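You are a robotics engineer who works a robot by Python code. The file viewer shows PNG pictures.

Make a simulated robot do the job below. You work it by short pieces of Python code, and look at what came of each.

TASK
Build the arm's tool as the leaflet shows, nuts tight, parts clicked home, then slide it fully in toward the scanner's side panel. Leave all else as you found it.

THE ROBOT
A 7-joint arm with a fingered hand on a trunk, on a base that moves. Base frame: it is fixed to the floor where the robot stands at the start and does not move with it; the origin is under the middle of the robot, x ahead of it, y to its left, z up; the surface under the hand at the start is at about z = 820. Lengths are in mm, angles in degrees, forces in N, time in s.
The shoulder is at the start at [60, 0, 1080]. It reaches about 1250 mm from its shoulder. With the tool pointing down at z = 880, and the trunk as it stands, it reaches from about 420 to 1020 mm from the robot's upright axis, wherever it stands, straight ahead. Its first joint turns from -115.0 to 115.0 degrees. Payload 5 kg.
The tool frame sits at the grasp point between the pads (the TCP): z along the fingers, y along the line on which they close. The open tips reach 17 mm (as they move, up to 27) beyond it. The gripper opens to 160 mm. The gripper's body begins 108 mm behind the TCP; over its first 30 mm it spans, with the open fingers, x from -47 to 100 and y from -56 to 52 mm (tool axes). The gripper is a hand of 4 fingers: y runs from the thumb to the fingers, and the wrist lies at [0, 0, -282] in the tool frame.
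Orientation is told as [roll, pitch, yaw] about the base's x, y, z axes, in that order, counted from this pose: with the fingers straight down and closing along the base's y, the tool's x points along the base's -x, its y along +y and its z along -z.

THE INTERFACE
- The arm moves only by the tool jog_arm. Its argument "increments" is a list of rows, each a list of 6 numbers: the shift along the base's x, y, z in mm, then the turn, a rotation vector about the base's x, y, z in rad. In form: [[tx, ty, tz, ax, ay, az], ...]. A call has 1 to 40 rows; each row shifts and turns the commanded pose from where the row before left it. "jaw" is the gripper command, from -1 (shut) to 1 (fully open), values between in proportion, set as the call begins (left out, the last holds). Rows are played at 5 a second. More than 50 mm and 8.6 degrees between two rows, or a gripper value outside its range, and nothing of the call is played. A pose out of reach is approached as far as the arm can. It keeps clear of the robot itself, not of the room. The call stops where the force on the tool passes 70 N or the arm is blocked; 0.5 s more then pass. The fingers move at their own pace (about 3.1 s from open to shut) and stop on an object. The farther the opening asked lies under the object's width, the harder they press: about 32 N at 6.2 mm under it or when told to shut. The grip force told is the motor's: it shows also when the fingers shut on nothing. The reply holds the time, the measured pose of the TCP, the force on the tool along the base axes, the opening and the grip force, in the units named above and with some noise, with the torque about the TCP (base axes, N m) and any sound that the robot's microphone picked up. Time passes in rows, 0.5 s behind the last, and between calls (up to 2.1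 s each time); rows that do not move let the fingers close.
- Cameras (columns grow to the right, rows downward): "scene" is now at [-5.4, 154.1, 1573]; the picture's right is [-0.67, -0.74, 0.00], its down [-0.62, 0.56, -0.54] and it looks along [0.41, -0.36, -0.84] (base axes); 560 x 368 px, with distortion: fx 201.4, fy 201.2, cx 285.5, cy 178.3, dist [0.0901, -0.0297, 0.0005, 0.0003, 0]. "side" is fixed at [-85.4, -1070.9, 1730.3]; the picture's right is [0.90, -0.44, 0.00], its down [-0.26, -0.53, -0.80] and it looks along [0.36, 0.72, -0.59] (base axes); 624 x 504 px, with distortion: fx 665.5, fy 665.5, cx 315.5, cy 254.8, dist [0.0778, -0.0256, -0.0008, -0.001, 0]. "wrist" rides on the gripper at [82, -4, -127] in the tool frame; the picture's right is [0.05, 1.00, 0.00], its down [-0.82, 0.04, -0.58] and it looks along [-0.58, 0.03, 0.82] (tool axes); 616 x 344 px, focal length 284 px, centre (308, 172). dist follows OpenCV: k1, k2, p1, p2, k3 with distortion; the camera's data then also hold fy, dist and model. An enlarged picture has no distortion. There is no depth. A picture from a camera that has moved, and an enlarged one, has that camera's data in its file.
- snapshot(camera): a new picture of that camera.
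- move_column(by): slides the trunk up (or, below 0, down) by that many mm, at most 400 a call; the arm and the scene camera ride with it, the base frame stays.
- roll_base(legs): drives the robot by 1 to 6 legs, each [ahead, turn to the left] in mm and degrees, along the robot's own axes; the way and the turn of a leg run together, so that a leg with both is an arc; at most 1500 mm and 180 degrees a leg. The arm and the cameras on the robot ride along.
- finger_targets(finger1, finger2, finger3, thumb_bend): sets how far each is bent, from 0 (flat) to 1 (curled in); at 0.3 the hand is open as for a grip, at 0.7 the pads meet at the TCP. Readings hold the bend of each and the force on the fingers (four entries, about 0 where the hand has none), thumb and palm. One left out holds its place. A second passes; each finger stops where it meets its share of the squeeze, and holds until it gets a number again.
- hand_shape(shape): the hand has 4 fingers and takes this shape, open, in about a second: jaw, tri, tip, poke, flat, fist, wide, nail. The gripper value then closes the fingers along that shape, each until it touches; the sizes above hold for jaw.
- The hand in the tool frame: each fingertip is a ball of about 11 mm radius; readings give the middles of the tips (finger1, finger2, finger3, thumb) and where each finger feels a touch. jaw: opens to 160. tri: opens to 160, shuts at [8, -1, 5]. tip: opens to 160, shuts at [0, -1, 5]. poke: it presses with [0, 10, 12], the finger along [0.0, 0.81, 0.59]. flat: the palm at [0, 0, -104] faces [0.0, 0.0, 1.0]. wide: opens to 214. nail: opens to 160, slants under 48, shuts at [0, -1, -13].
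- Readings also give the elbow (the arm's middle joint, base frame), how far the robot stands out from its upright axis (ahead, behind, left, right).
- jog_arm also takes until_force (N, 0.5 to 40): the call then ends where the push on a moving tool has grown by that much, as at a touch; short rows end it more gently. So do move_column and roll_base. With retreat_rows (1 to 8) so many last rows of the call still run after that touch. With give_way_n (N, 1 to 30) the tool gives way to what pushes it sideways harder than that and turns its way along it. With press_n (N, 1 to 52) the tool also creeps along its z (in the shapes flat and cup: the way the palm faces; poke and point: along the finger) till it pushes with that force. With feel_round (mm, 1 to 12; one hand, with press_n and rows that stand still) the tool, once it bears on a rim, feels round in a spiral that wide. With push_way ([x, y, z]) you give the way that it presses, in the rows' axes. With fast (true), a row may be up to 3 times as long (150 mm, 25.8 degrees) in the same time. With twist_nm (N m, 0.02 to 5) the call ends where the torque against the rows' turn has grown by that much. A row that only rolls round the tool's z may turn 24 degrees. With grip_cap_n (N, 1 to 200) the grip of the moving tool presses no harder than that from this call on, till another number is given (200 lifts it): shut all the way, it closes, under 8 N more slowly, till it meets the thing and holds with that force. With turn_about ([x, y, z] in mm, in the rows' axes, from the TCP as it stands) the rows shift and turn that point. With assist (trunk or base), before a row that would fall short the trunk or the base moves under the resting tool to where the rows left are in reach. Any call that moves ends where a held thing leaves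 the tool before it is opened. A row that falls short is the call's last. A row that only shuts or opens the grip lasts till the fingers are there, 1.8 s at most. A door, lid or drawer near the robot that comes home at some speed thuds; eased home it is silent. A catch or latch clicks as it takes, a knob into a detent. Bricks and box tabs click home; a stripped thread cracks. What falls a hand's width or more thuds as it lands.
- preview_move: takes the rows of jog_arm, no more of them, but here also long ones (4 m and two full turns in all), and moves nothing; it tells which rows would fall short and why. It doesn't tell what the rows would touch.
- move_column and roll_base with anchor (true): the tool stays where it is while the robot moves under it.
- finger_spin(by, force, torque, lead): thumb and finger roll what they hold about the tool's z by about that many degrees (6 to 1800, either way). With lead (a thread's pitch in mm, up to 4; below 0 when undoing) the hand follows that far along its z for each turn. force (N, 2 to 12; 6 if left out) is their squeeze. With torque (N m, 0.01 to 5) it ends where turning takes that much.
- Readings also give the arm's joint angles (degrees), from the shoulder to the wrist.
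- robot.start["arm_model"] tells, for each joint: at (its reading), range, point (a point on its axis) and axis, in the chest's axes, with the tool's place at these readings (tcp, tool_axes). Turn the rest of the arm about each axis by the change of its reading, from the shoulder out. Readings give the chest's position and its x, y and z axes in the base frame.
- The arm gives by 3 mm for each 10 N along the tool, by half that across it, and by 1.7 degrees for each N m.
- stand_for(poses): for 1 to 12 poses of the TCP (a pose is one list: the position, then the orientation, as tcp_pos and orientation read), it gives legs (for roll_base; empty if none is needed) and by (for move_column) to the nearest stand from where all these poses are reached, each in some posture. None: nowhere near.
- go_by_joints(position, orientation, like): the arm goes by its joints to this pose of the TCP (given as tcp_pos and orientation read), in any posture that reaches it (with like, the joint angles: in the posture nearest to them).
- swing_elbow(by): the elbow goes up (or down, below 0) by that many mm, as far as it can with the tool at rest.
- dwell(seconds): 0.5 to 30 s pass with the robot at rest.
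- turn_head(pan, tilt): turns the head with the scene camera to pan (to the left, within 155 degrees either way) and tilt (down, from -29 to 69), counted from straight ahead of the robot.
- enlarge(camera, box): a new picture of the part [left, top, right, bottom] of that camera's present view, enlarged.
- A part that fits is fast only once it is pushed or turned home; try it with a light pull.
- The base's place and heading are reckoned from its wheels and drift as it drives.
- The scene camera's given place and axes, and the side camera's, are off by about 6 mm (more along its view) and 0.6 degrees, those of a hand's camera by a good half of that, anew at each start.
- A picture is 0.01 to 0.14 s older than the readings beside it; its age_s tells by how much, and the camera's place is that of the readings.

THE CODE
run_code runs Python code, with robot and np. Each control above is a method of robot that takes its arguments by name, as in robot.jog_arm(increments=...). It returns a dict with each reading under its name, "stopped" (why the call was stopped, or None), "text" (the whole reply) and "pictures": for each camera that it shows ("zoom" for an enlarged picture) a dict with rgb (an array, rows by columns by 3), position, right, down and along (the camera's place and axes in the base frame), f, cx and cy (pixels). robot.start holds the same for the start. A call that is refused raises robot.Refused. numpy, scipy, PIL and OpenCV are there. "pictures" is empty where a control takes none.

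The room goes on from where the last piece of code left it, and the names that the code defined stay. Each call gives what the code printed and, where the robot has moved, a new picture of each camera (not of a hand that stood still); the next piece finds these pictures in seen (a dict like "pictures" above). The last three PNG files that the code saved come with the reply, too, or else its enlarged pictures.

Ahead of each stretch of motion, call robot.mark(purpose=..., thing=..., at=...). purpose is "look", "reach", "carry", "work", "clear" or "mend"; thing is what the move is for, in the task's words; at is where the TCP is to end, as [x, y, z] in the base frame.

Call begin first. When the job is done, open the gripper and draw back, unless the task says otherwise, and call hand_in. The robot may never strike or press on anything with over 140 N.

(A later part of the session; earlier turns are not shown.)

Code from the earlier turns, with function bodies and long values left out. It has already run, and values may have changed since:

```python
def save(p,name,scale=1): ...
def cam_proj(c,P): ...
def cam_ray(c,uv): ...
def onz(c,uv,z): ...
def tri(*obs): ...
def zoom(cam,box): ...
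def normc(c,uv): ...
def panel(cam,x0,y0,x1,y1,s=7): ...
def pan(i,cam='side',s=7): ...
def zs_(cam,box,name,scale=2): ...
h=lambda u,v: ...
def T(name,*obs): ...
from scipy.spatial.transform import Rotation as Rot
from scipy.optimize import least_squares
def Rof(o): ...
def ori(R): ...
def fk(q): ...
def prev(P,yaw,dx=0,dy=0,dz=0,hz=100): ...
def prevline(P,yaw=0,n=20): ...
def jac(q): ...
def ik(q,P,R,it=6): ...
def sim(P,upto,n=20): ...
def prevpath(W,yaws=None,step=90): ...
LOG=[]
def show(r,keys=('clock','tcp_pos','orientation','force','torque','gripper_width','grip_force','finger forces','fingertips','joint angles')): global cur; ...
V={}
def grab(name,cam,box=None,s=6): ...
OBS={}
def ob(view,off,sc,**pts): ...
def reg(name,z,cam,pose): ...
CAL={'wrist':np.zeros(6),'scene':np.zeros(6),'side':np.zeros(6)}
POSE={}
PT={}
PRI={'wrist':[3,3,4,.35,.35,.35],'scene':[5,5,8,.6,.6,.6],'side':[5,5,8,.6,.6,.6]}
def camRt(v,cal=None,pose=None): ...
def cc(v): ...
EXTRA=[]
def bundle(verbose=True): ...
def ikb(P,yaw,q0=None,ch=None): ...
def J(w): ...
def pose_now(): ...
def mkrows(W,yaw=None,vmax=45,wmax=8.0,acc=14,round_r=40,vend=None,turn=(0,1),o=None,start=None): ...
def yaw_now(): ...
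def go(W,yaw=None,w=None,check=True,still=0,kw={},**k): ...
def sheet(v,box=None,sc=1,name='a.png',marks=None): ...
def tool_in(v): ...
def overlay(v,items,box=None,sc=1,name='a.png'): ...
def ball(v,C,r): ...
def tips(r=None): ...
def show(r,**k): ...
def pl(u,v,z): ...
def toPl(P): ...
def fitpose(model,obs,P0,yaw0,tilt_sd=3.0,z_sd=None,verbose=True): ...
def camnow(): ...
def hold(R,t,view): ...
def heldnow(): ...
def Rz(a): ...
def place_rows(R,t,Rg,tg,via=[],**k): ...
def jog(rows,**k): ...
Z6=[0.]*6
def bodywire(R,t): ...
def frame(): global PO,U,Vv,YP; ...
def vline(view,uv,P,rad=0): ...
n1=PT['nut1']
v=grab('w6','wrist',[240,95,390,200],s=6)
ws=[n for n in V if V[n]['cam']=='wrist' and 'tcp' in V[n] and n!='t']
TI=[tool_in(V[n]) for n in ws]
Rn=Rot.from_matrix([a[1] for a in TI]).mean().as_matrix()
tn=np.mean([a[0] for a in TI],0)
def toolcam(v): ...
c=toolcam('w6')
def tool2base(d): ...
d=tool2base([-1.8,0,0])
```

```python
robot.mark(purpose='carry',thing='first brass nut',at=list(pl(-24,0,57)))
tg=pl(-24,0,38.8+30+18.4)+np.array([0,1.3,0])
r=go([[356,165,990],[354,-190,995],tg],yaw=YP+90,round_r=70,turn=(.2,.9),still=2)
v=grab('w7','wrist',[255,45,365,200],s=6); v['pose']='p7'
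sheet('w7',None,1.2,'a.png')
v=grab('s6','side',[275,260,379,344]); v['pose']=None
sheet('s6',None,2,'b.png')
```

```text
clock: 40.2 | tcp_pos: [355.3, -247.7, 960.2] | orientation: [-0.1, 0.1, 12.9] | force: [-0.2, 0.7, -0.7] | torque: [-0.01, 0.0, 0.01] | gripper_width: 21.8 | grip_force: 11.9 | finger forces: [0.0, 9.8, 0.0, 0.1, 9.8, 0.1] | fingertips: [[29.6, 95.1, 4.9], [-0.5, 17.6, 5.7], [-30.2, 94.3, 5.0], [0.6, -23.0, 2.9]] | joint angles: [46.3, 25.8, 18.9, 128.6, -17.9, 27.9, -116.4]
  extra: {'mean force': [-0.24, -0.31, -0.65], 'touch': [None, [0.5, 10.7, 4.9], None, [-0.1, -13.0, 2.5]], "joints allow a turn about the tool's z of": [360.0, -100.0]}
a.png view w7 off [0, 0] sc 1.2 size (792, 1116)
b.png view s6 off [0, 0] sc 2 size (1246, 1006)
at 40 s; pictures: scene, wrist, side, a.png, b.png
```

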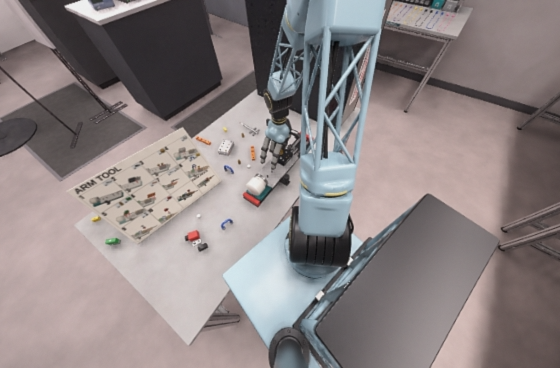

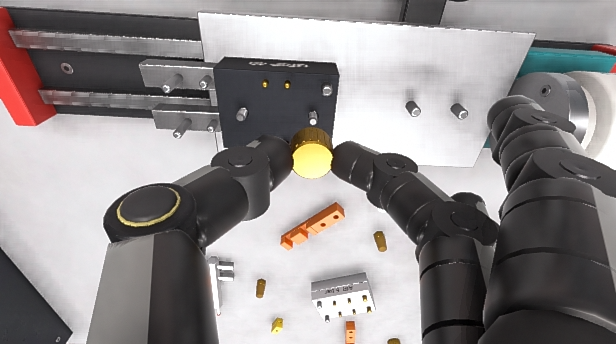

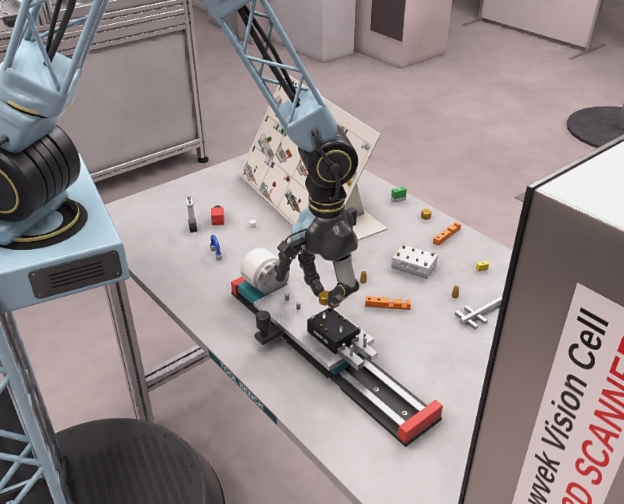

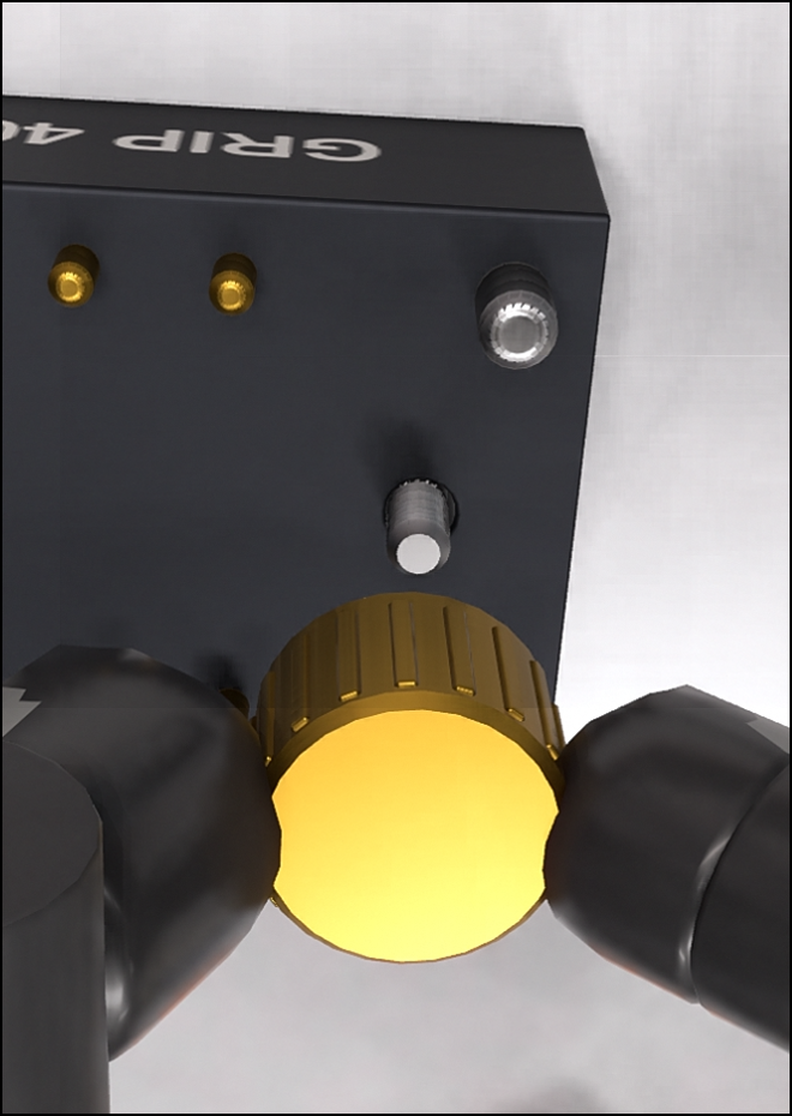

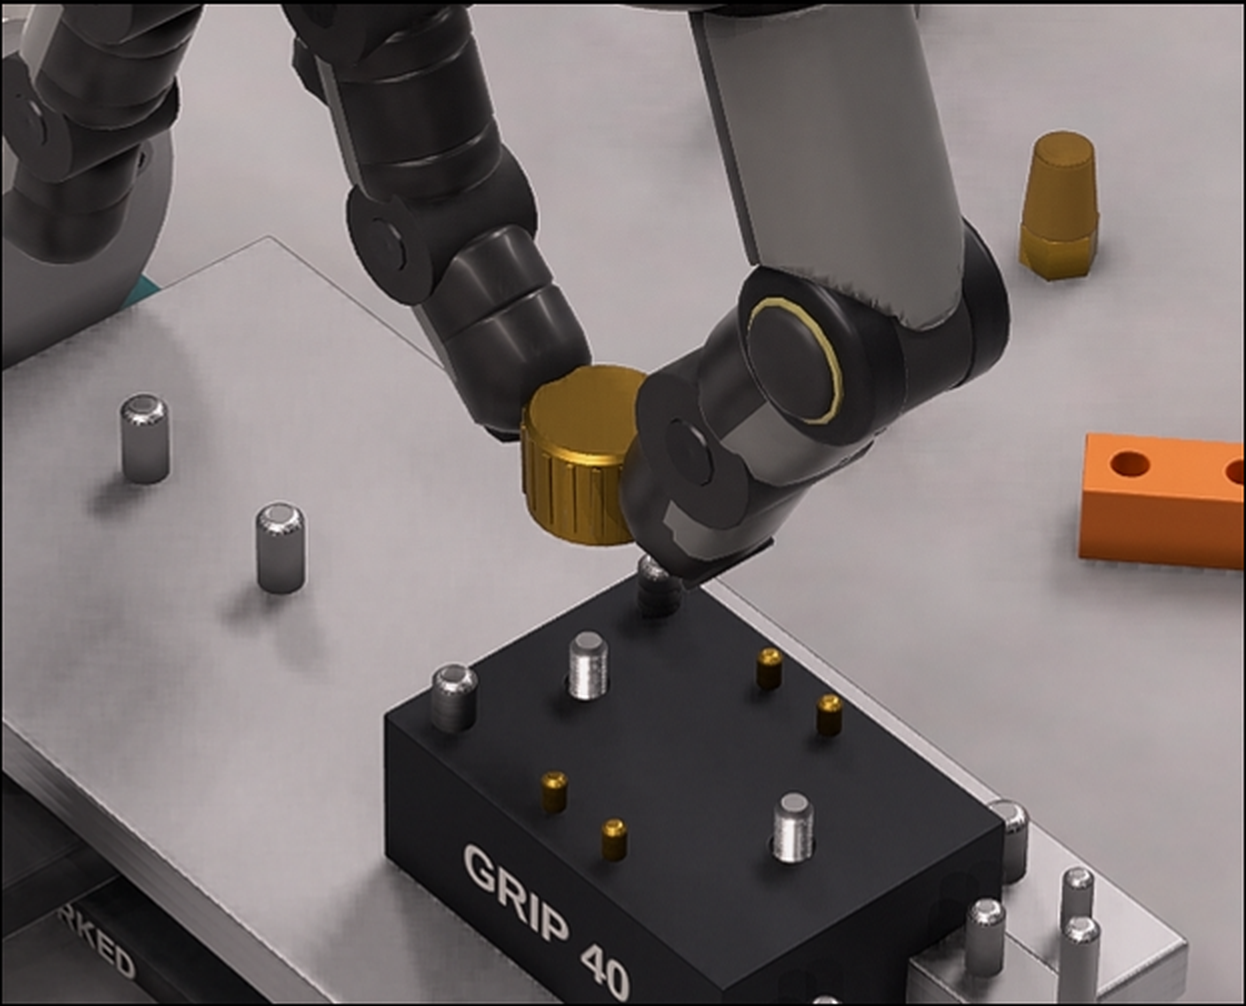

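```python
def locate(view,off,sc,known,**pts):
    v=V[view]; P=np.array([known[k] for k in pts]); uv=np.array([(off[0]+p[0]/sc,off[1]+p[1]/sc) for p in pts.values()])
    def res(x):
        R,t=camRt(v,None,x); c=dict(position=t,right=R[:,0],down=R[:,1],along=R[:,2],f=v['f'],cx=v['cx'],cy=v['cy'])
        return np.r_[(cam_proj(c,P)-uv).ravel()/1.5,x/[.6,.6,.6,.07,.07,.07]]
    s=least_squares(res,np.zeros(6)); POSE[v['pose']]=s.x
    print('cam fix',s.x,'res',{k:e.round(1).tolist() for k,e in zip(pts,cam_proj(cc(v),P)-uv)})
def px(view,uv,sc=1,off=(0,0)): return (cc(view),(off[0]+uv[0]/sc,off[1]+uv[1]/sc))
ob('s5',(0,0),2,q_pN=(455,314),q_yN1=(555,416),q_cRN=(385,354),q_bRN=(386,496))
ob('w4',(0,0),1,q_pN=(124,324),q_yN1=(125,596),q_cRN=(26,167),q_bRN=(74,53))
ob('w7',(0,0),1.2,stud1=(418,554),q_pN=(518,336),q_yN1=(231,293),q_yN2=(69,286),q_cRN=(609,216),q_bRN=(583,128))
ob('w6',(0,0),1.3,nut1=(548,447))
import inspect
src_bundle=None
_b=bundle.__code__
POSE_SD=[.6,.6,.6,.07,.07,.07]
def bundle(verbose=False):
    cnt={}
    for (v,p) in OBS: cnt.setdefault(p,set()).add((V[v]['cam'],V[v]['pose']))
    pts=[p for p in cnt if len(cnt[p])>=2]
    obs=[(v,p,uv) for (v,p),uv in OBS.items() if p in pts]
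    poses=sorted({V[v]['pose'] for v,_,_ in obs}-{None}); cams=list(CAL)
    for p in pts:
        if p not in PT: PT[p]=tri(*[(cc(v),uv) for v,q,uv in obs if q==p])[0]
    x0=np.r_[np.concatenate([CAL[c] for c in cams]),np.concatenate([POSE.get(p,np.zeros(6)) for p in poses]),np.concatenate([PT[p] for p in pts])]
    views=sorted({v for v,_,_ in obs}); byv={v:[(pts.index(p),uv) for w,p,uv in obs if w==v] for v in views}
    o1=18; o2=18+6*len(poses)
    def res(x,raw=False):
        X=x[o2:].reshape(-1,3); out=[]; rw={}
        for v in views:
            vv=V[v]; i=cams.index(vv['cam'])
            ps=np.zeros(6) if vv['pose'] is None else x[o1+6*poses.index(vv['pose']):][:6]
            R,t=camRt(vv,x[6*i:6*i+6],ps)
            idx=[a for a,_ in byv[v]]; uv=np.array([b for _,b in byv[v]])
            q=(X[idx]-t)@R; e=np.c_[vv['f']*q[:,0]/q[:,2]+vv['cx'],vv['f']*q[:,1]/q[:,2]+vv['cy']]-uv
            sg=np.sqrt(0.6**2+(0.07*vv['f']/q[:,2])**2)
            out.append((e/sg[:,None]).ravel()); rw[v]=[(pts[a],e[k]) for k,a in enumerate(idx)]
        if raw: return rw
        for i,c in enumerate(cams): out.append(x[6*i:6*i+6]/PRI[c])
        for i,p in enumerate(poses): out.append(x[o1+6*i:o1+6*i+6]/([3,3,.7,.07,.07,.2] if p=='old' else POSE_SD))
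        D=dict(zip(pts,X))
        for f in EXTRA: out.append(np.atleast_1d(f(D)))
        return np.concatenate(out)
    s=least_squares(res,x0,loss='soft_l1',f_scale=2.5,max_nfev=15)
    x=s.x; sd=np.sqrt(np.diag(np.linalg.inv(s.jac.T@s.jac)))
    for i,c in enumerate(cams): CAL[c]=x[6*i:6*i+6]
    print('wrist',CAL['wrist'],'+-',sd[:6])
    for i,p in enumerate(poses): POSE[p]=x[o1+6*i:o1+6*i+6]
    for i,p in enumerate(pts): PT[p]=x[o2+3*i:o2+3*i+3]
    rw=res(x,True)
    print('big',[(v,p,e.round(1).tolist()) for v in rw for p,e in rw[v] if np.linalg.norm(e)>3])
    if verbose: print({p:POSE[p].round(2).tolist() for p in poses})
EXTRA.append(lambda D:[(np.linalg.norm(D['stud1']-D['stud2'])-48)/.1,(D['nut1'][2]-837.4)/.7])
bundle(True); frame(); print(PO,YP)
p,e=tri(px('w7',(413,837),1.2),px('s6',(603,411),2)); print('nut top',toPl(p),e)
for k in PT:
    if k[:2] in('q_','st'): print(k,toPl(PT[k]))
```

```text
wrist [-3.9  -2.96  0.3  -0.17  0.24 -0.13] +- [0.49 0.64 0.77 0.07 0.07 0.07]
big [('c1', 'mpin2', [-0.3, 3.1])]
{'old': [-0.04, 0.0, 0.1, 0.01, 0.03, -0.07], 'p1': [-0.36, 0.43, -0.33, 0.05, 0.05, -0.03], 'p1c': [0.41, 0.11, -0.13, 0.04, -0.01, 0.0], 'p2': [0.17, 0.59, 0.44, -0.03, -0.01, 0.0], 'p3': [-1.09, -0.68, -0.4, -0.04, 0.05, 0.01], 'p4': [0.24, -0.05, 0.76, -0.01, -0.01, -0.07], 'p5': [-0.26, -0.23, -0.12, 0.01, -0.03, 0.09], 'p6': [0.74, 0.51, 0.26, 0.01, -0.03, 0.01], 'p7': [-0.0, -0.73, -0.55, -0.08, 0.01, 0.05]}
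[ 359.46 -272.11  872.99] -76.94208315908367
nut top [-23.05   1.29  84.93] [0.1, 0.1]
stud2 [24.   -0.06 38.78]
stud1 [-24.     0.06  38.82]
q_pF [-31.15  21.03  39.05]
q_yF1 [-6.39 22.03 35.78]
q_yF2 [ 7.79 22.1  35.57]
q_yN2 [  7.75 -21.79  35.59]
q_dN [ 49.78 -16.29  25.8 ]
q_dF [49.8  16.82 25.61]
q_sN [ 69.78 -16.17  36.75]
q_sF [69.82 16.79 36.61]
q_cFN [ 40.68 -28.61  29.6 ]
q_cFF [40.53 29.03 29.74]
q_pN [-31.23 -20.91  38.98]
q_yN1 [ -6.22 -21.83  35.54]
q_cRN [-38.96 -28.72  29.69]
q_bRN [-38.95 -28.63  -0.  ]
at 40 s; pictures: none, as the robot has not moved
```

```python
def down(du,dv,dz,slow=8,fast=5.0,fine=2.0,extra=0,rot=None,f=3,**k):
    """lower by dz; the side correction is spread over the first rows; the last `slow` mm go in short rows"""
    c=du*U+dv*Vv; a=max(dz-slow,0); n=max(2,int(np.ceil(a/fast))); m=max(1,min(n-1,3))
    rv=np.zeros(3) if rot is None else np.array(rot)
    rows=[[c[0]/m*(i<m),c[1]/m*(i<m),-a/n,*(rv/m*(i<m))] for i in range(n)]
    n2=int(np.ceil((min(slow,dz)+extra)/fine)); rows+=[[0,0,-(min(slow,dz)+extra)/n2,0,0,0]]*n2
    return jog(rows,until_force=f,**k)
KEYS=('clock','tcp_pos','orientation','force','torque','gripper_width','grip_force','finger forces','fingertips')
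def show(r,keys=KEYS):
    global cur
    cur=r; LOG.append({k:v for k,v in r.items() if k!='pictures'})
    std={'text','pictures','stopped','clock','tcp_pos','orientation','force','torque','gripper_width','grip_force','shape','bend','finger forces','fingertips','joint angles','elbow','trunk travel left (down, up)','robot x, y, heading','stands out','chest position','chest axes','head pan, tilt',"joints allow a turn about the tool's z of"}
    print(' | '.join(f"{k}: {r[k]}" for k in keys if k in r),'| in plate',toPl(r['tcp_pos']))
    if r.get('stopped'): print('STOPPED:',r['stopped'][:90])
    ex={k:v for k,v in r.items() if k not in std and not k.startswith('stopped')}
    if ex: print('  extra:',ex)
    return r
r=down(-0.95,-1.25,30,slow=4,extra=7,f=3)
v=grab('s7','side',[275,280,379,364]); v['pose']=None
overlay('s7',[([pl(-24,0,z) for z in (30,38.8,70)],'lime')],box=[150,60,480,330],sc=3)
```

```text
clock: 43.2 | tcp_pos: [354.0, -247.2, 923.6] | orientation: [0.0, 0.1, 12.9] | force: [0.0, 0.2, -2.0] | torque: [0.06, -0.01, 0.01] | gripper_width: 21.7 | grip_force: 11.9 | finger forces: [0.1, 9.8, 0.1, 0.0, 9.3, 0.0] | fingertips: [[29.6, 95.1, 4.9], [0.2, 19.2, 5.5], [-30.2, 94.3, 5.0], [0.6, -23.0, 2.9]] | in plate [-25.5    0.31  50.61]
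STOPPED: stopped in row 12: the force on the tool changed by as much as was asked; the commanded po
  extra: {'touch': [None, [-0.4, 10.5, 5.8], None, [0.0, -13.1, 3.0]]}
a.png view s7 off [150, 60] sc 3 size (990, 810)
at 43 s; pictures: scene, wrist, side, a.png
```

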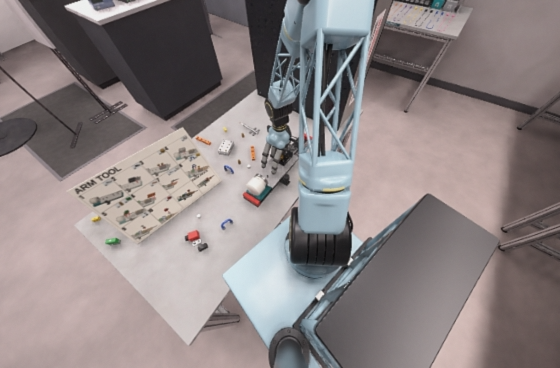

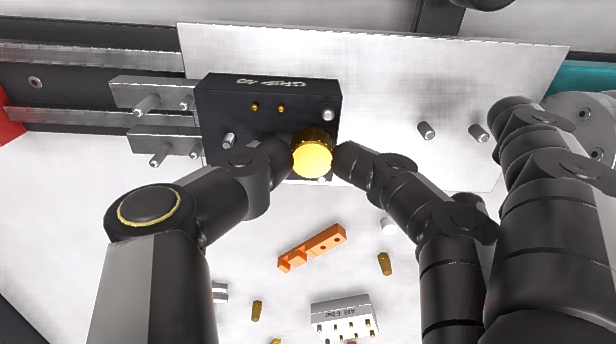

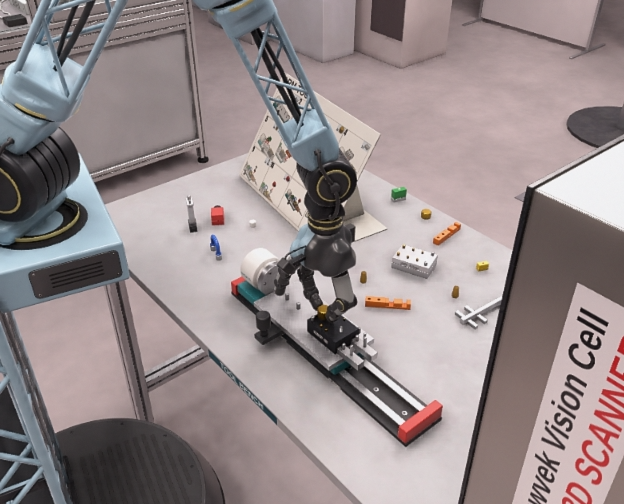

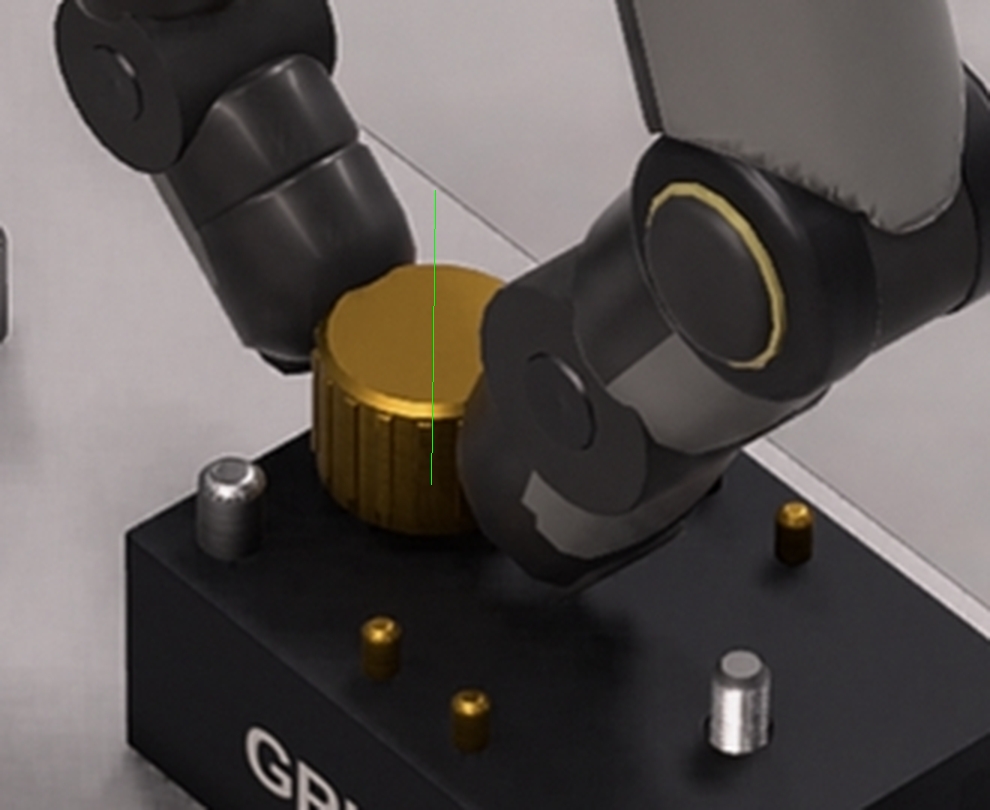

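```python
robot.mark(purpose='work',thing='first brass nut (screw tight)',at=list(pl(-25,0,48)))
r=show(robot.finger_spin(by=360,force=8,lead=1.0,torque=0.15))
v=grab('s7','side',[275,280,379,364]); v['pose']=None
overlay('s7',[([pl(-24,0,z) for z in (30,38.8,70)],'lime')]+[([pl(-24,0,z)],'red') for z in (46,48,50)],box=[150,60,480,330],sc=3)
```

```text
clock: 60.3 | tcp_pos: [354.7, -247.2, 925.4] | orientation: [0.1, 0.4, -36.6] | force: [3.5, 2.9, 2.2] | torque: [-0.02, 0.02, 0.04] | gripper_width: 30.4 | grip_force: 0.0 | finger forces: [0.0, 0.0, 0.0, 0.0, 4.9, 0.0] | fingertips: [[30.4, 98.8, 3.7], [-0.2, 26.4, 5.8], [-30.3, 98.1, 3.8], [-0.1, -26.6, 2.8]] | in plate [-25.34   0.99  52.41]
STOPPED: the twist at the wrist rose to the torque asked for
  extra: {'mean force': [0.66, 1.58, 1.17], 'touch': [None, None, None, [-1.0, -28.6, 18.1]], 'fingers rolled': 82.0, 'strokes': 2}
a.png view s7 off [150, 60] sc 3 size (990, 810)
at 60 s; pictures: scene, wrist, side, a.png
```

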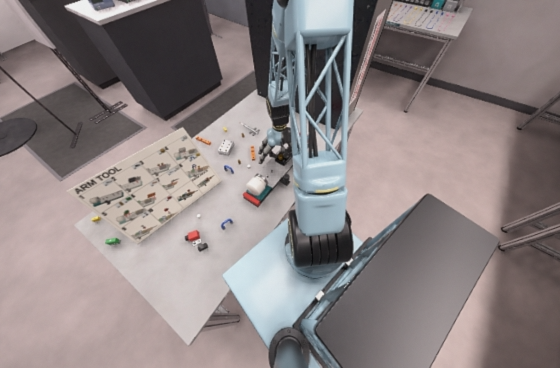

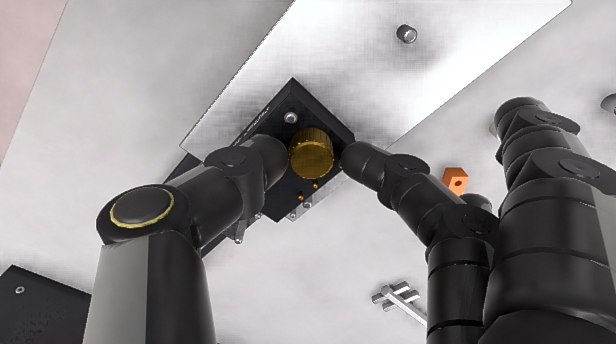

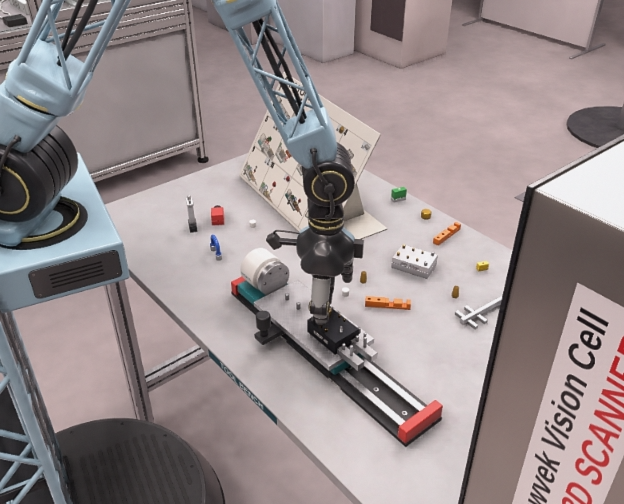

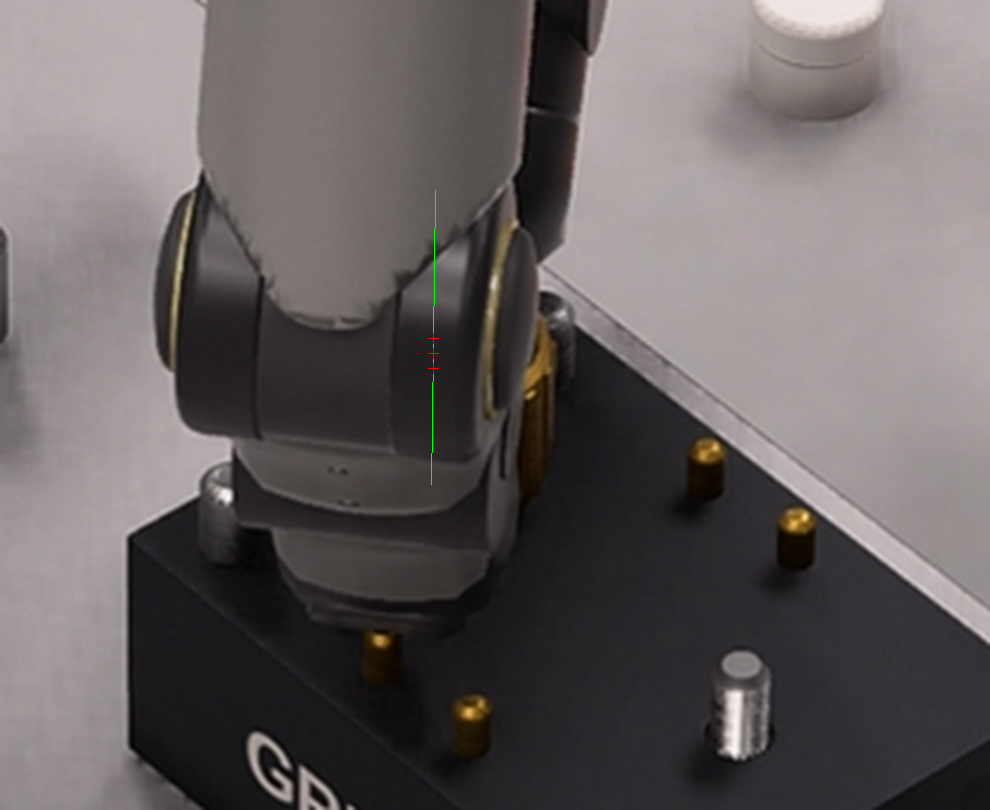

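```python
print(r['text'])
v=grab('w8','wrist',[258,85,361,205],s=6); v['pose']='p8'
sheet('w8',None,1.5,'a.png')
v=grab('c2','scene',[240,125,333,186]); v['pose']='p8c'; sheet('c2',None,2,'b.png')
```

```text
clock: 60.3
tcp_pos: [354.7, -247.2, 925.4]
orientation: [0.1, 0.4, -36.6]
force: [3.5, 2.9, 2.2]
mean force: [0.66, 1.58, 1.17]
torque: [-0.02, 0.02, 0.04]
gripper_width: 30.4
grip_force: 0.0
shape: tip
bend: [0.23, 0.63, 0.24, 0.62]
finger forces: [0.0, 0.0, 0.0, 0.0, 4.9, 0.0]
fingertips: [[30.4, 98.8, 3.7], [-0.2, 26.4, 5.8], [-30.3, 98.1, 3.8], [-0.1, -26.6, 2.8]]
touch: [-, -, -, [-1.0, -28.6, 18.1]]
joint angles: [35.4, 28.6, 6.0, 128.8, -6.9, 23.3, -77.3]
elbow: [159.9, -154.0, 1616.2]
trunk travel left (down, up): [-552.0, 438.0]
robot x, y, heading: [-130.6, 1.2, 0.1]
stands out: [585.0, 310.0, 350.0, 350.0]
chest position: [-131.0, -0.1, 1196.7]
chest axes: [[1.0, -0.0014, -0.0001], [0.0014, 1.0, -0.0002], [0.0001, 0.0002, 1.0]]
head pan, tilt: [-41.9, 57.0]
fingers rolled: 82.0
strokes: 2
stopped: the twist at the wrist rose to the torque asked for
a.png view w8 off [0, 0] sc 1.5 size (927, 1080)
b.png view c2 off [0, 0] sc 2 size (1110, 726)
at 60 s; pictures: a.png, b.png
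```

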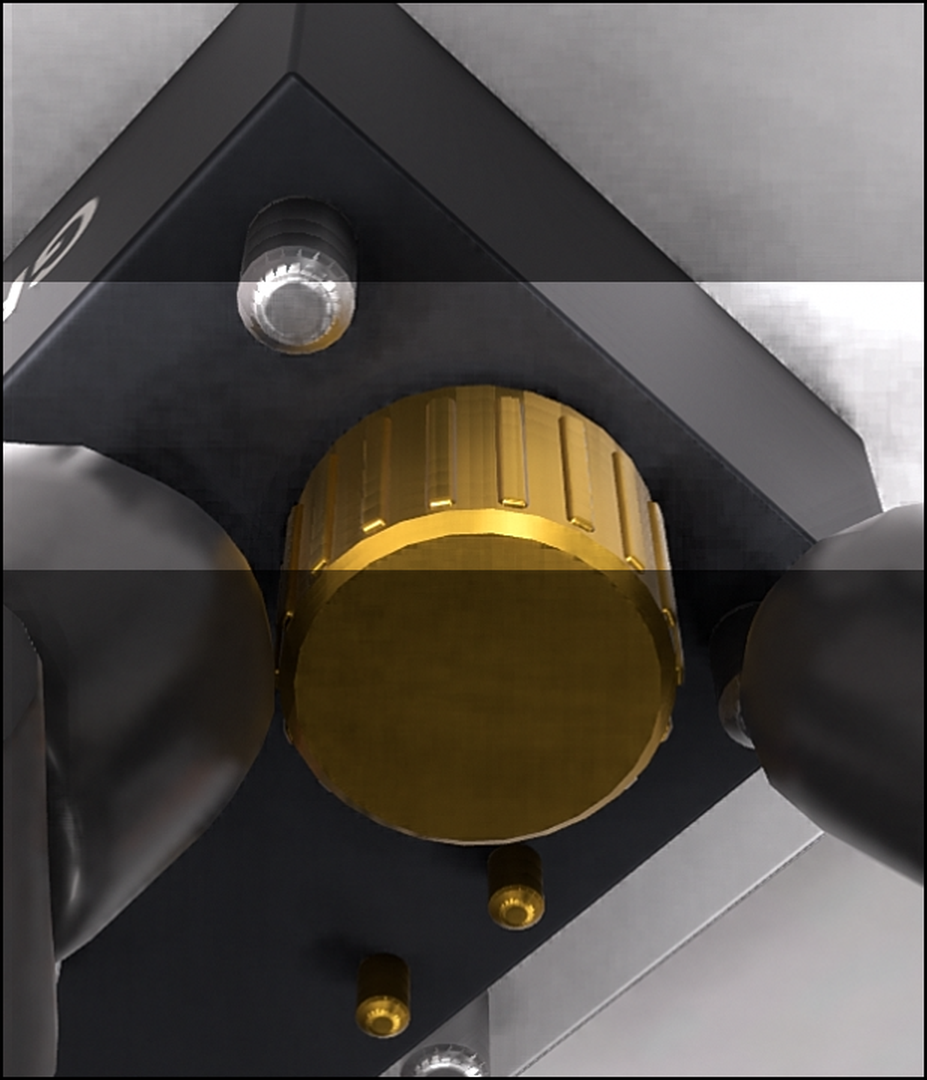

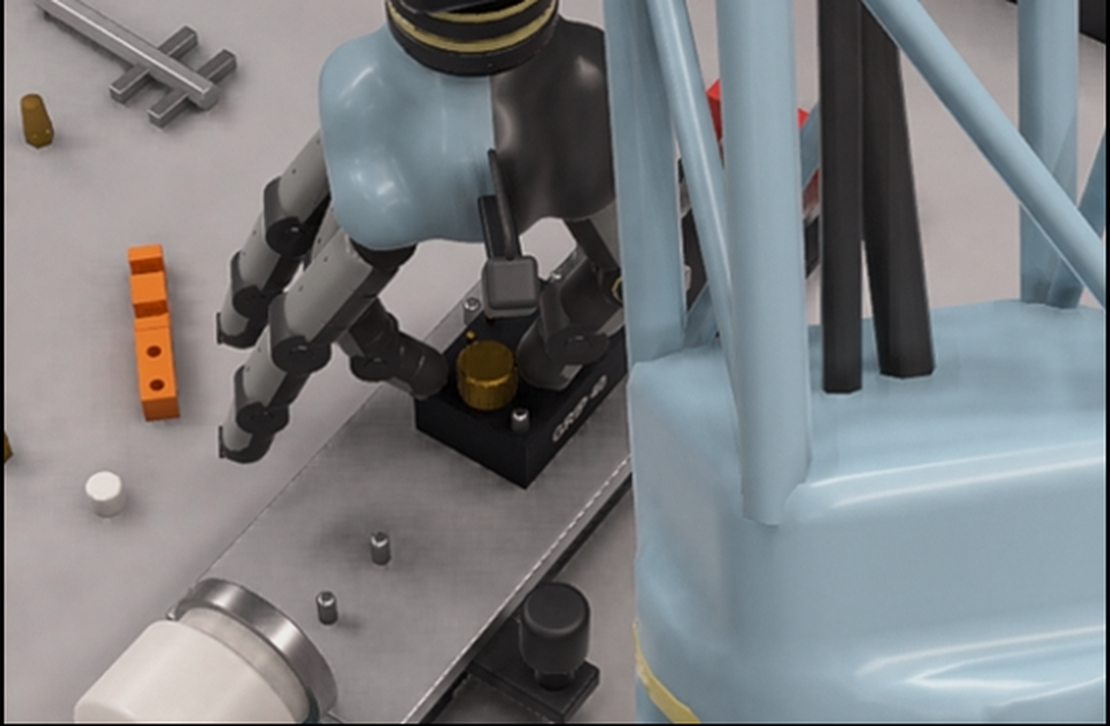

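```python
locate('w8',(0,0),1.5,PT,q_pN=(297,311),q_cRN=(293,73),q_yF1=(516,914),q_yF2=(383,1024))
def onaxis(view,uv,sc,u,v_):
    o,d=cam_ray(*px(view,uv,sc)); P=pl(u,v_,0); s_=np.dot(P[:2]-o[:2],d[:2])/np.dot(d[:2],d[:2]); return toPl(o+s_*d)
print(onaxis('w8',(477,690),1.5,-24,0))
def circ(C,r,R=np.eye(3)):
    t=np.linspace(0,2*np.pi,61); return np.array(C)+np.c_[r*np.cos(t),r*np.sin(t),0*t]@R.T
h=onaxis('w8',(477,690),1.5,-24,0)[2]
overlay('w8',[(circ(pl(-24,0,h),11),'lime'),(circ(pl(-24,0,h-16),12),'red')],sc=1.2)
```

```text
cam fix [-0.59  0.15 -1.01  0.02  0.05  0.05] res {'q_pN': [-0.6, -0.2], 'q_cRN': [-1.4, 1.2], 'q_yF1': [1.8, -1.1], 'q_yF2': [0.5, -1.0]}
[-24.35   0.35  49.98]
a.png view w8 off [0, 0] sc 1.2 size (741, 864)
at 60 s; pictures: a.png
```

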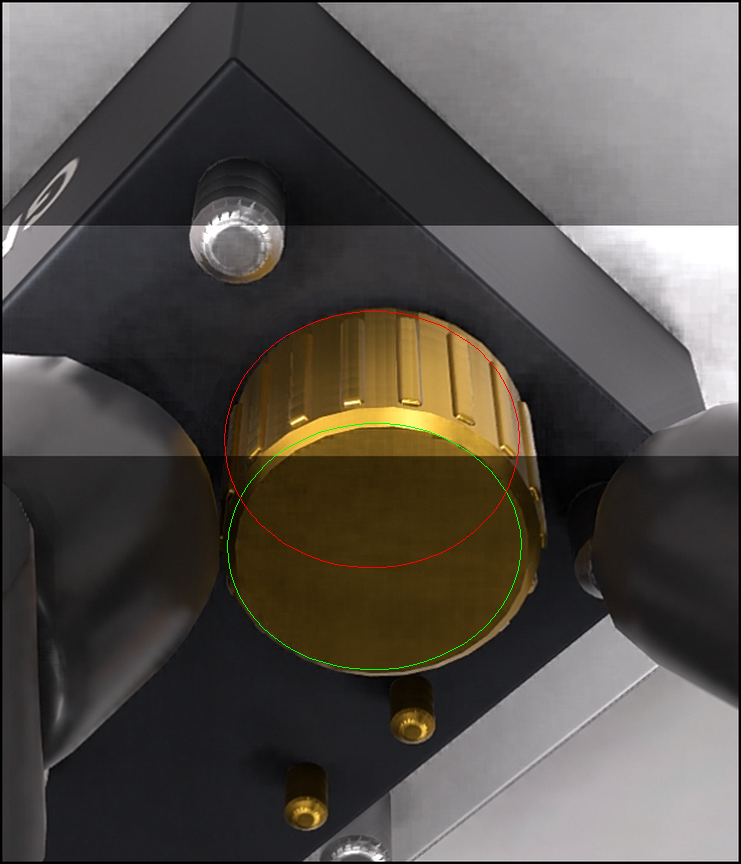

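```python
robot.mark(purpose='mend',thing='first brass nut (turn the hand back off the pin)',at=list(pl(-25.3,0,49.8)))
tg=pl(-25.3,0.2,49.8)
r=go([np.array(cur['tcp_pos'])+[0,0,1.5],tg+[0,0,3],tg],yaw=YP+90,w=35,turn=(.15,.6),round_r=1,wmax=8,still=1)
robot.mark(purpose='work',thing='first brass nut (screw tight)',at=list(pl(-25,0,48.5)))
r=show(robot.finger_spin(by=540,force=7,lead=0.4))
def nutcheck(u):
    v=grab('s7','side',[275,280,379,364]); v['pose']=None
    x0=150 if u<0 else 250; y0=60 if u<0 else 140
    overlay('s7',[([pl(u,0,z) for z in (30,38.8,70)],'lime'),(circ(pl(u,0,46),11),'red'),(circ(pl(u,0,30),12),'cyan')],box=[x0,y0,x0+330,y0+270],sc=3)
nutcheck(-24)
```

```text
clock: 63.2 | tcp_pos: [351.9, -246.6, 921.6] | orientation: [0.0, 0.1, 13.1] | force: [0.1, -0.5, -0.7] | torque: [0.0, -0.03, 0.02] | gripper_width: 35.7 | grip_force: 0.0 | finger forces: [0.0, 0.0, 0.1, 0.0, 0.0, 0.0] | fingertips: [[29.9, 125.2, -15.5], [0.3, 27.9, 6.1], [-30.0, 125.6, -14.5], [0.5, -30.0, 3.8]] | in plate [-26.56  -1.6   48.61]
clock: 99.2 | tcp_pos: [355.1, -250.2, 922.4] | orientation: [1.4, -1.6, -26.0] | force: [-0.8, 1.1, 0.1] | torque: [-0.03, -0.04, 0.04] | gripper_width: 28.3 | grip_force: 3.7 | finger forces: [0.0, 2.6, 0.0, 0.1, 1.5, 0.1] | fingertips: [[30.3, 119.7, -11.3], [0.7, 23.7, 5.2], [-30.9, 120.5, -11.1], [-0.2, -25.1, 4.4]] | in plate [-22.33   0.71  49.41]
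STOPPED: it turns too hard, or the strokes slip, at about 4.80 N m
  extra: {'mean force': [-0.44, 0.39, -0.15], 'touch': [None, [-5.4, 21.4, 15.3], None, [7.5, -27.2, 17.2]], 'fingers rolled': 143.0, 'strokes': 4}
a.png view s7 off [150, 60] sc 3 size (990, 810)
at 99 s; pictures: scene, wrist, side, a.png
```

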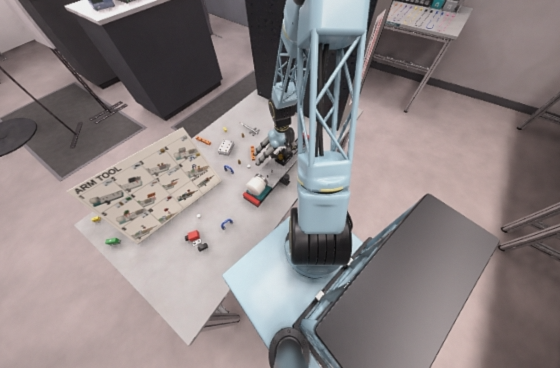

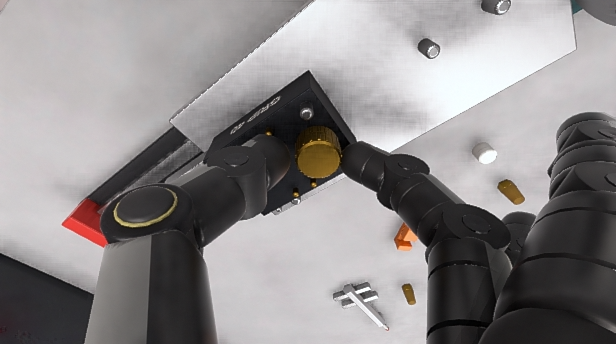

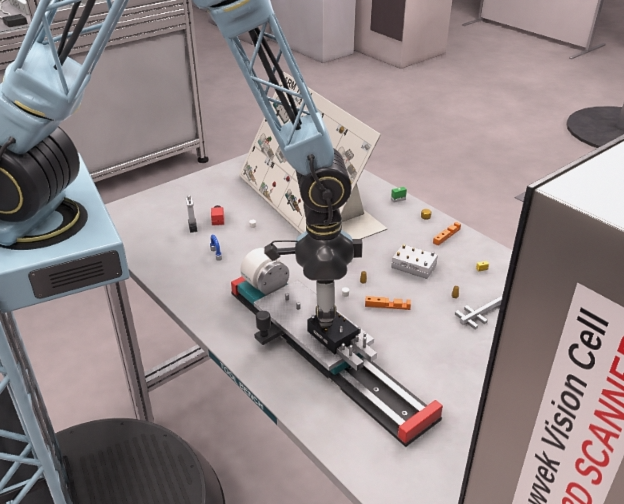

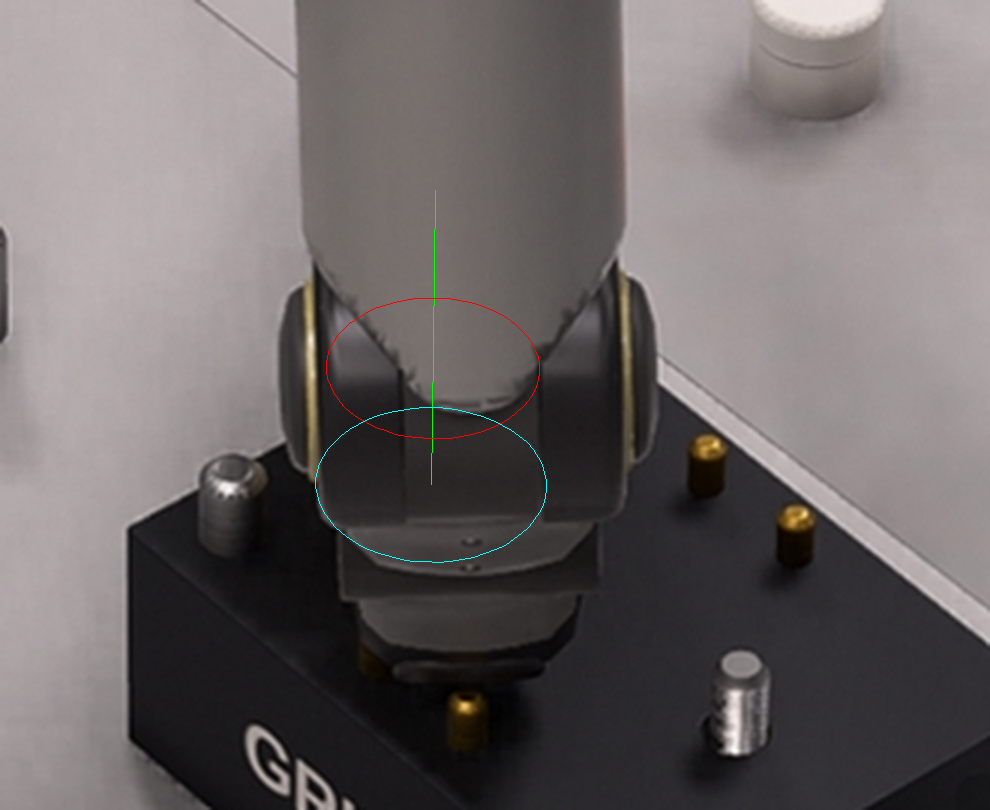

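```python
print(r['text'])
v=grab('w8','wrist',[258,85,361,205],s=6); v['pose']='p8b'
sheet('w8',None,1.5,'a.png')
```

```text
clock: 99.2
tcp_pos: [355.1, -250.2, 922.4]
orientation: [1.4, -1.6, -26.0]
force: [-0.8, 1.1, 0.1]
mean force: [-0.44, 0.39, -0.15]
torque: [-0.03, -0.04, 0.04]
gripper_width: 28.3
grip_force: 3.7
shape: tip
bend: [0.06, 0.64, 0.05, 0.63]
finger forces: [0.0, 2.6, 0.0, 0.1, 1.5, 0.1]
fingertips: [[30.3, 119.7, -11.3], [0.7, 23.7, 5.2], [-30.9, 120.5, -11.1], [-0.2, -25.1, 4.4]]
touch: [-, [-5.4, 21.4, 15.3], -, [7.5, -27.2, 17.2]]
joint angles: [42.1, 29.0, 12.4, 129.7, -12.6, 20.8, -83.7]
elbow: [142.9, -180.4, 1614.9]
trunk travel left (down, up): [-552.0, 438.0]
robot x, y, heading: [-130.6, 1.2, 0.1]
stands out: [582.0, 310.0, 350.0, 350.0]
chest position: [-131.1, -0.3, 1196.7]
chest axes: [[1.0, -0.0015, 0.0], [0.0015, 1.0, 0.0], [0.0, 0.0, 1.0]]
head pan, tilt: [-41.9, 57.0]
fingers rolled: 143.0
strokes: 4
stopped: it turns too hard, or the strokes slip, at about 4.80 N m
a.png view w8 off [0, 0] sc 1.5 size (927, 1080)
at 99 s; pictures: a.png
```

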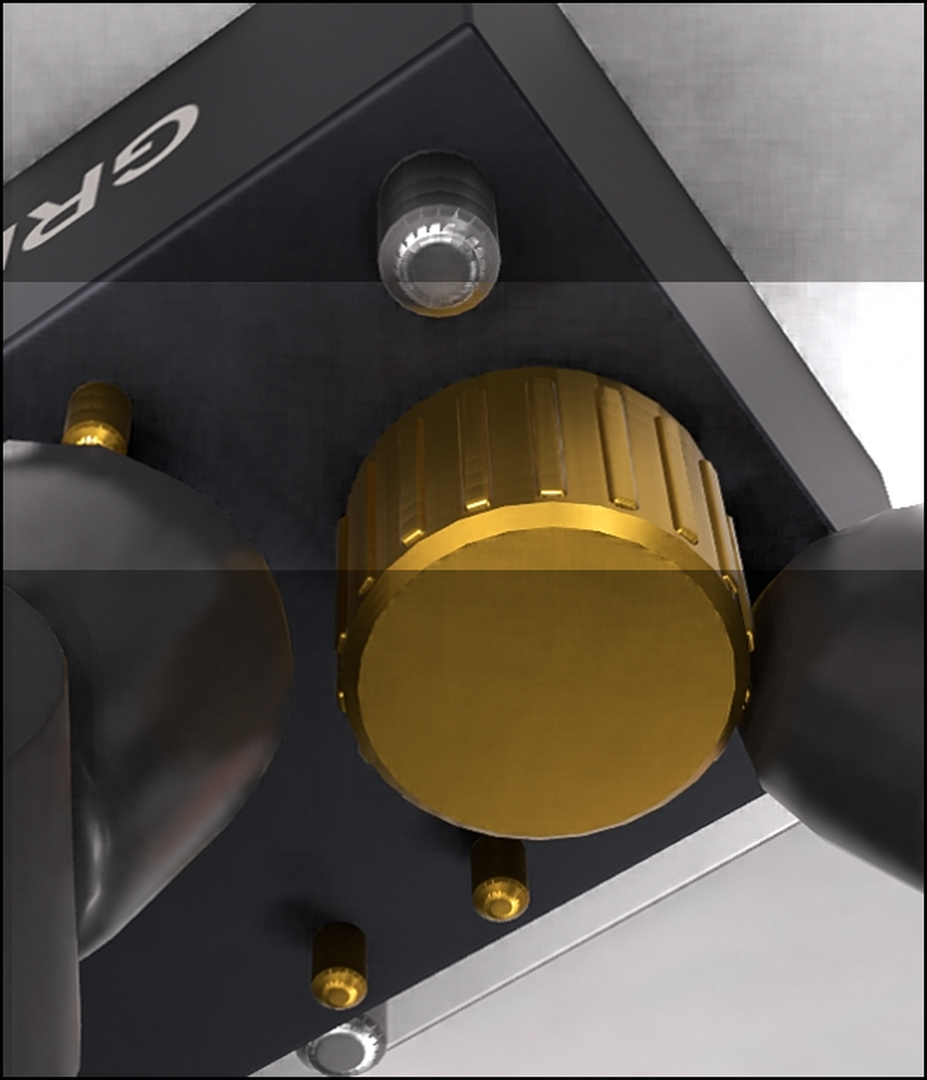

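```python
locate('w8',(0,0),1.5,PT,q_pN=(441,275),q_cRN=(470,24),q_yF1=(501,907),q_yF2=(338,997),q_dF=(342,1054))
a=onaxis('w8',(547,683),1.5,-24,0); print(a)
overlay('w8',[(circ(pl(-24,0,a[2]),11),'lime'),(circ(pl(-24,0,a[2]-16),12),'red')],sc=1.2)
v=grab('c2','scene',[240,125,333,186]); v['pose']='p8c'; sheet('c2',[150,100,350,280],5,'b.png')
```

```text
cam fix [-8.91  6.64 18.85 -0.72  0.48 -2.97] res {'q_pN': [33.0, 15.4], 'q_cRN': [24.4, 38.3], 'q_yF1': [52.8, -33.4], 'q_yF2': [67.0, -35.6], 'q_dF': [-209.3, 7.0]}
[-20.83  -2.15  52.4 ]
a.png view w8 off [0, 0] sc 1.2 size (741, 864)
b.png view c2 off [150, 100] sc 5 size (1000, 900)
at 99 s; pictures: a.png, b.png
```

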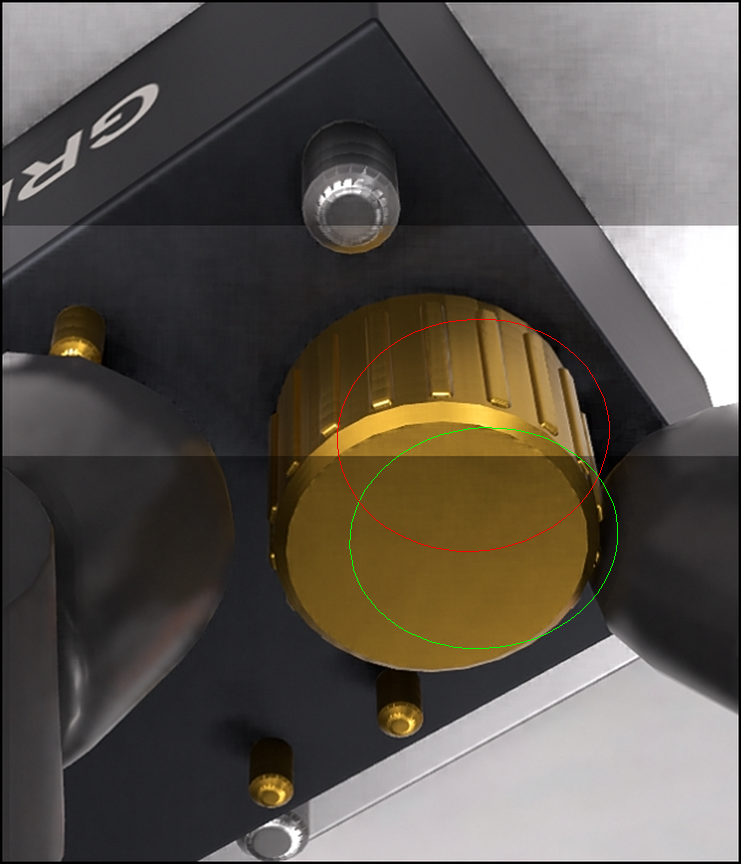

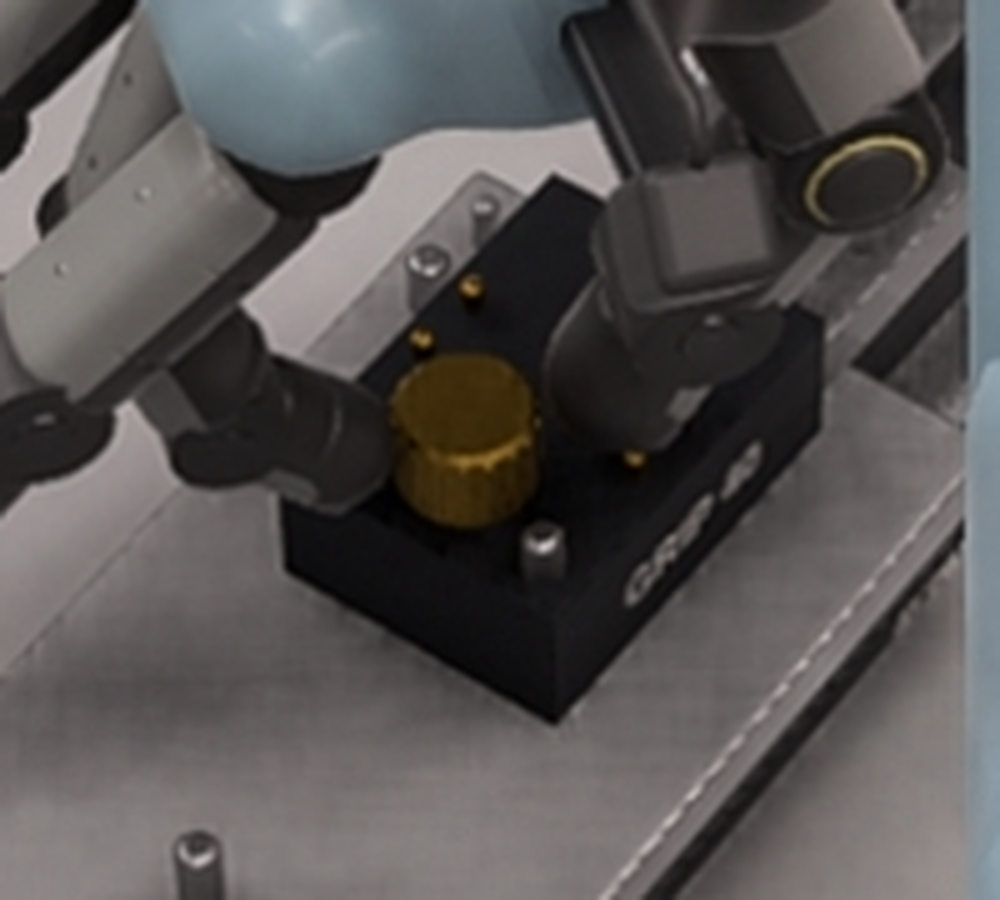

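```python
locate('w8',(0,0),1.5,PT,q_pN=(441,275),q_cRN=(470,24),q_yF1=(501,907),q_yF2=(338,997),mpin1=(342,1054))
a=onaxis('w8',(547,683),1.5,-24,0); print(a)
overlay('w8',[(circ(pl(-24,0,a[2]),11),'lime'),(circ(pl(-24,0,a[2]-16),12),'red')],sc=1.0)
print('nut in tool',onz(toolcam('w8'),(547/1.5,683/1.5),49.4-a[2]))
```

```text
cam fix [-0.09  0.24 -0.19 -0.01 -0.    0.17] res {'q_pN': [-2.5, -1.3], 'q_cRN': [-4.0, 0.9], 'q_yF1': [4.5, -0.2], 'q_yF2': [4.4, 0.1], 'mpin1': [-0.8, 0.5]}
[-23.87  -0.07  49.18]
a.png view w8 off [0, 0] sc 1.0 size (618, 720)
nut in tool [1.78 2.67 0.22]
at 99 s; pictures: a.png
```

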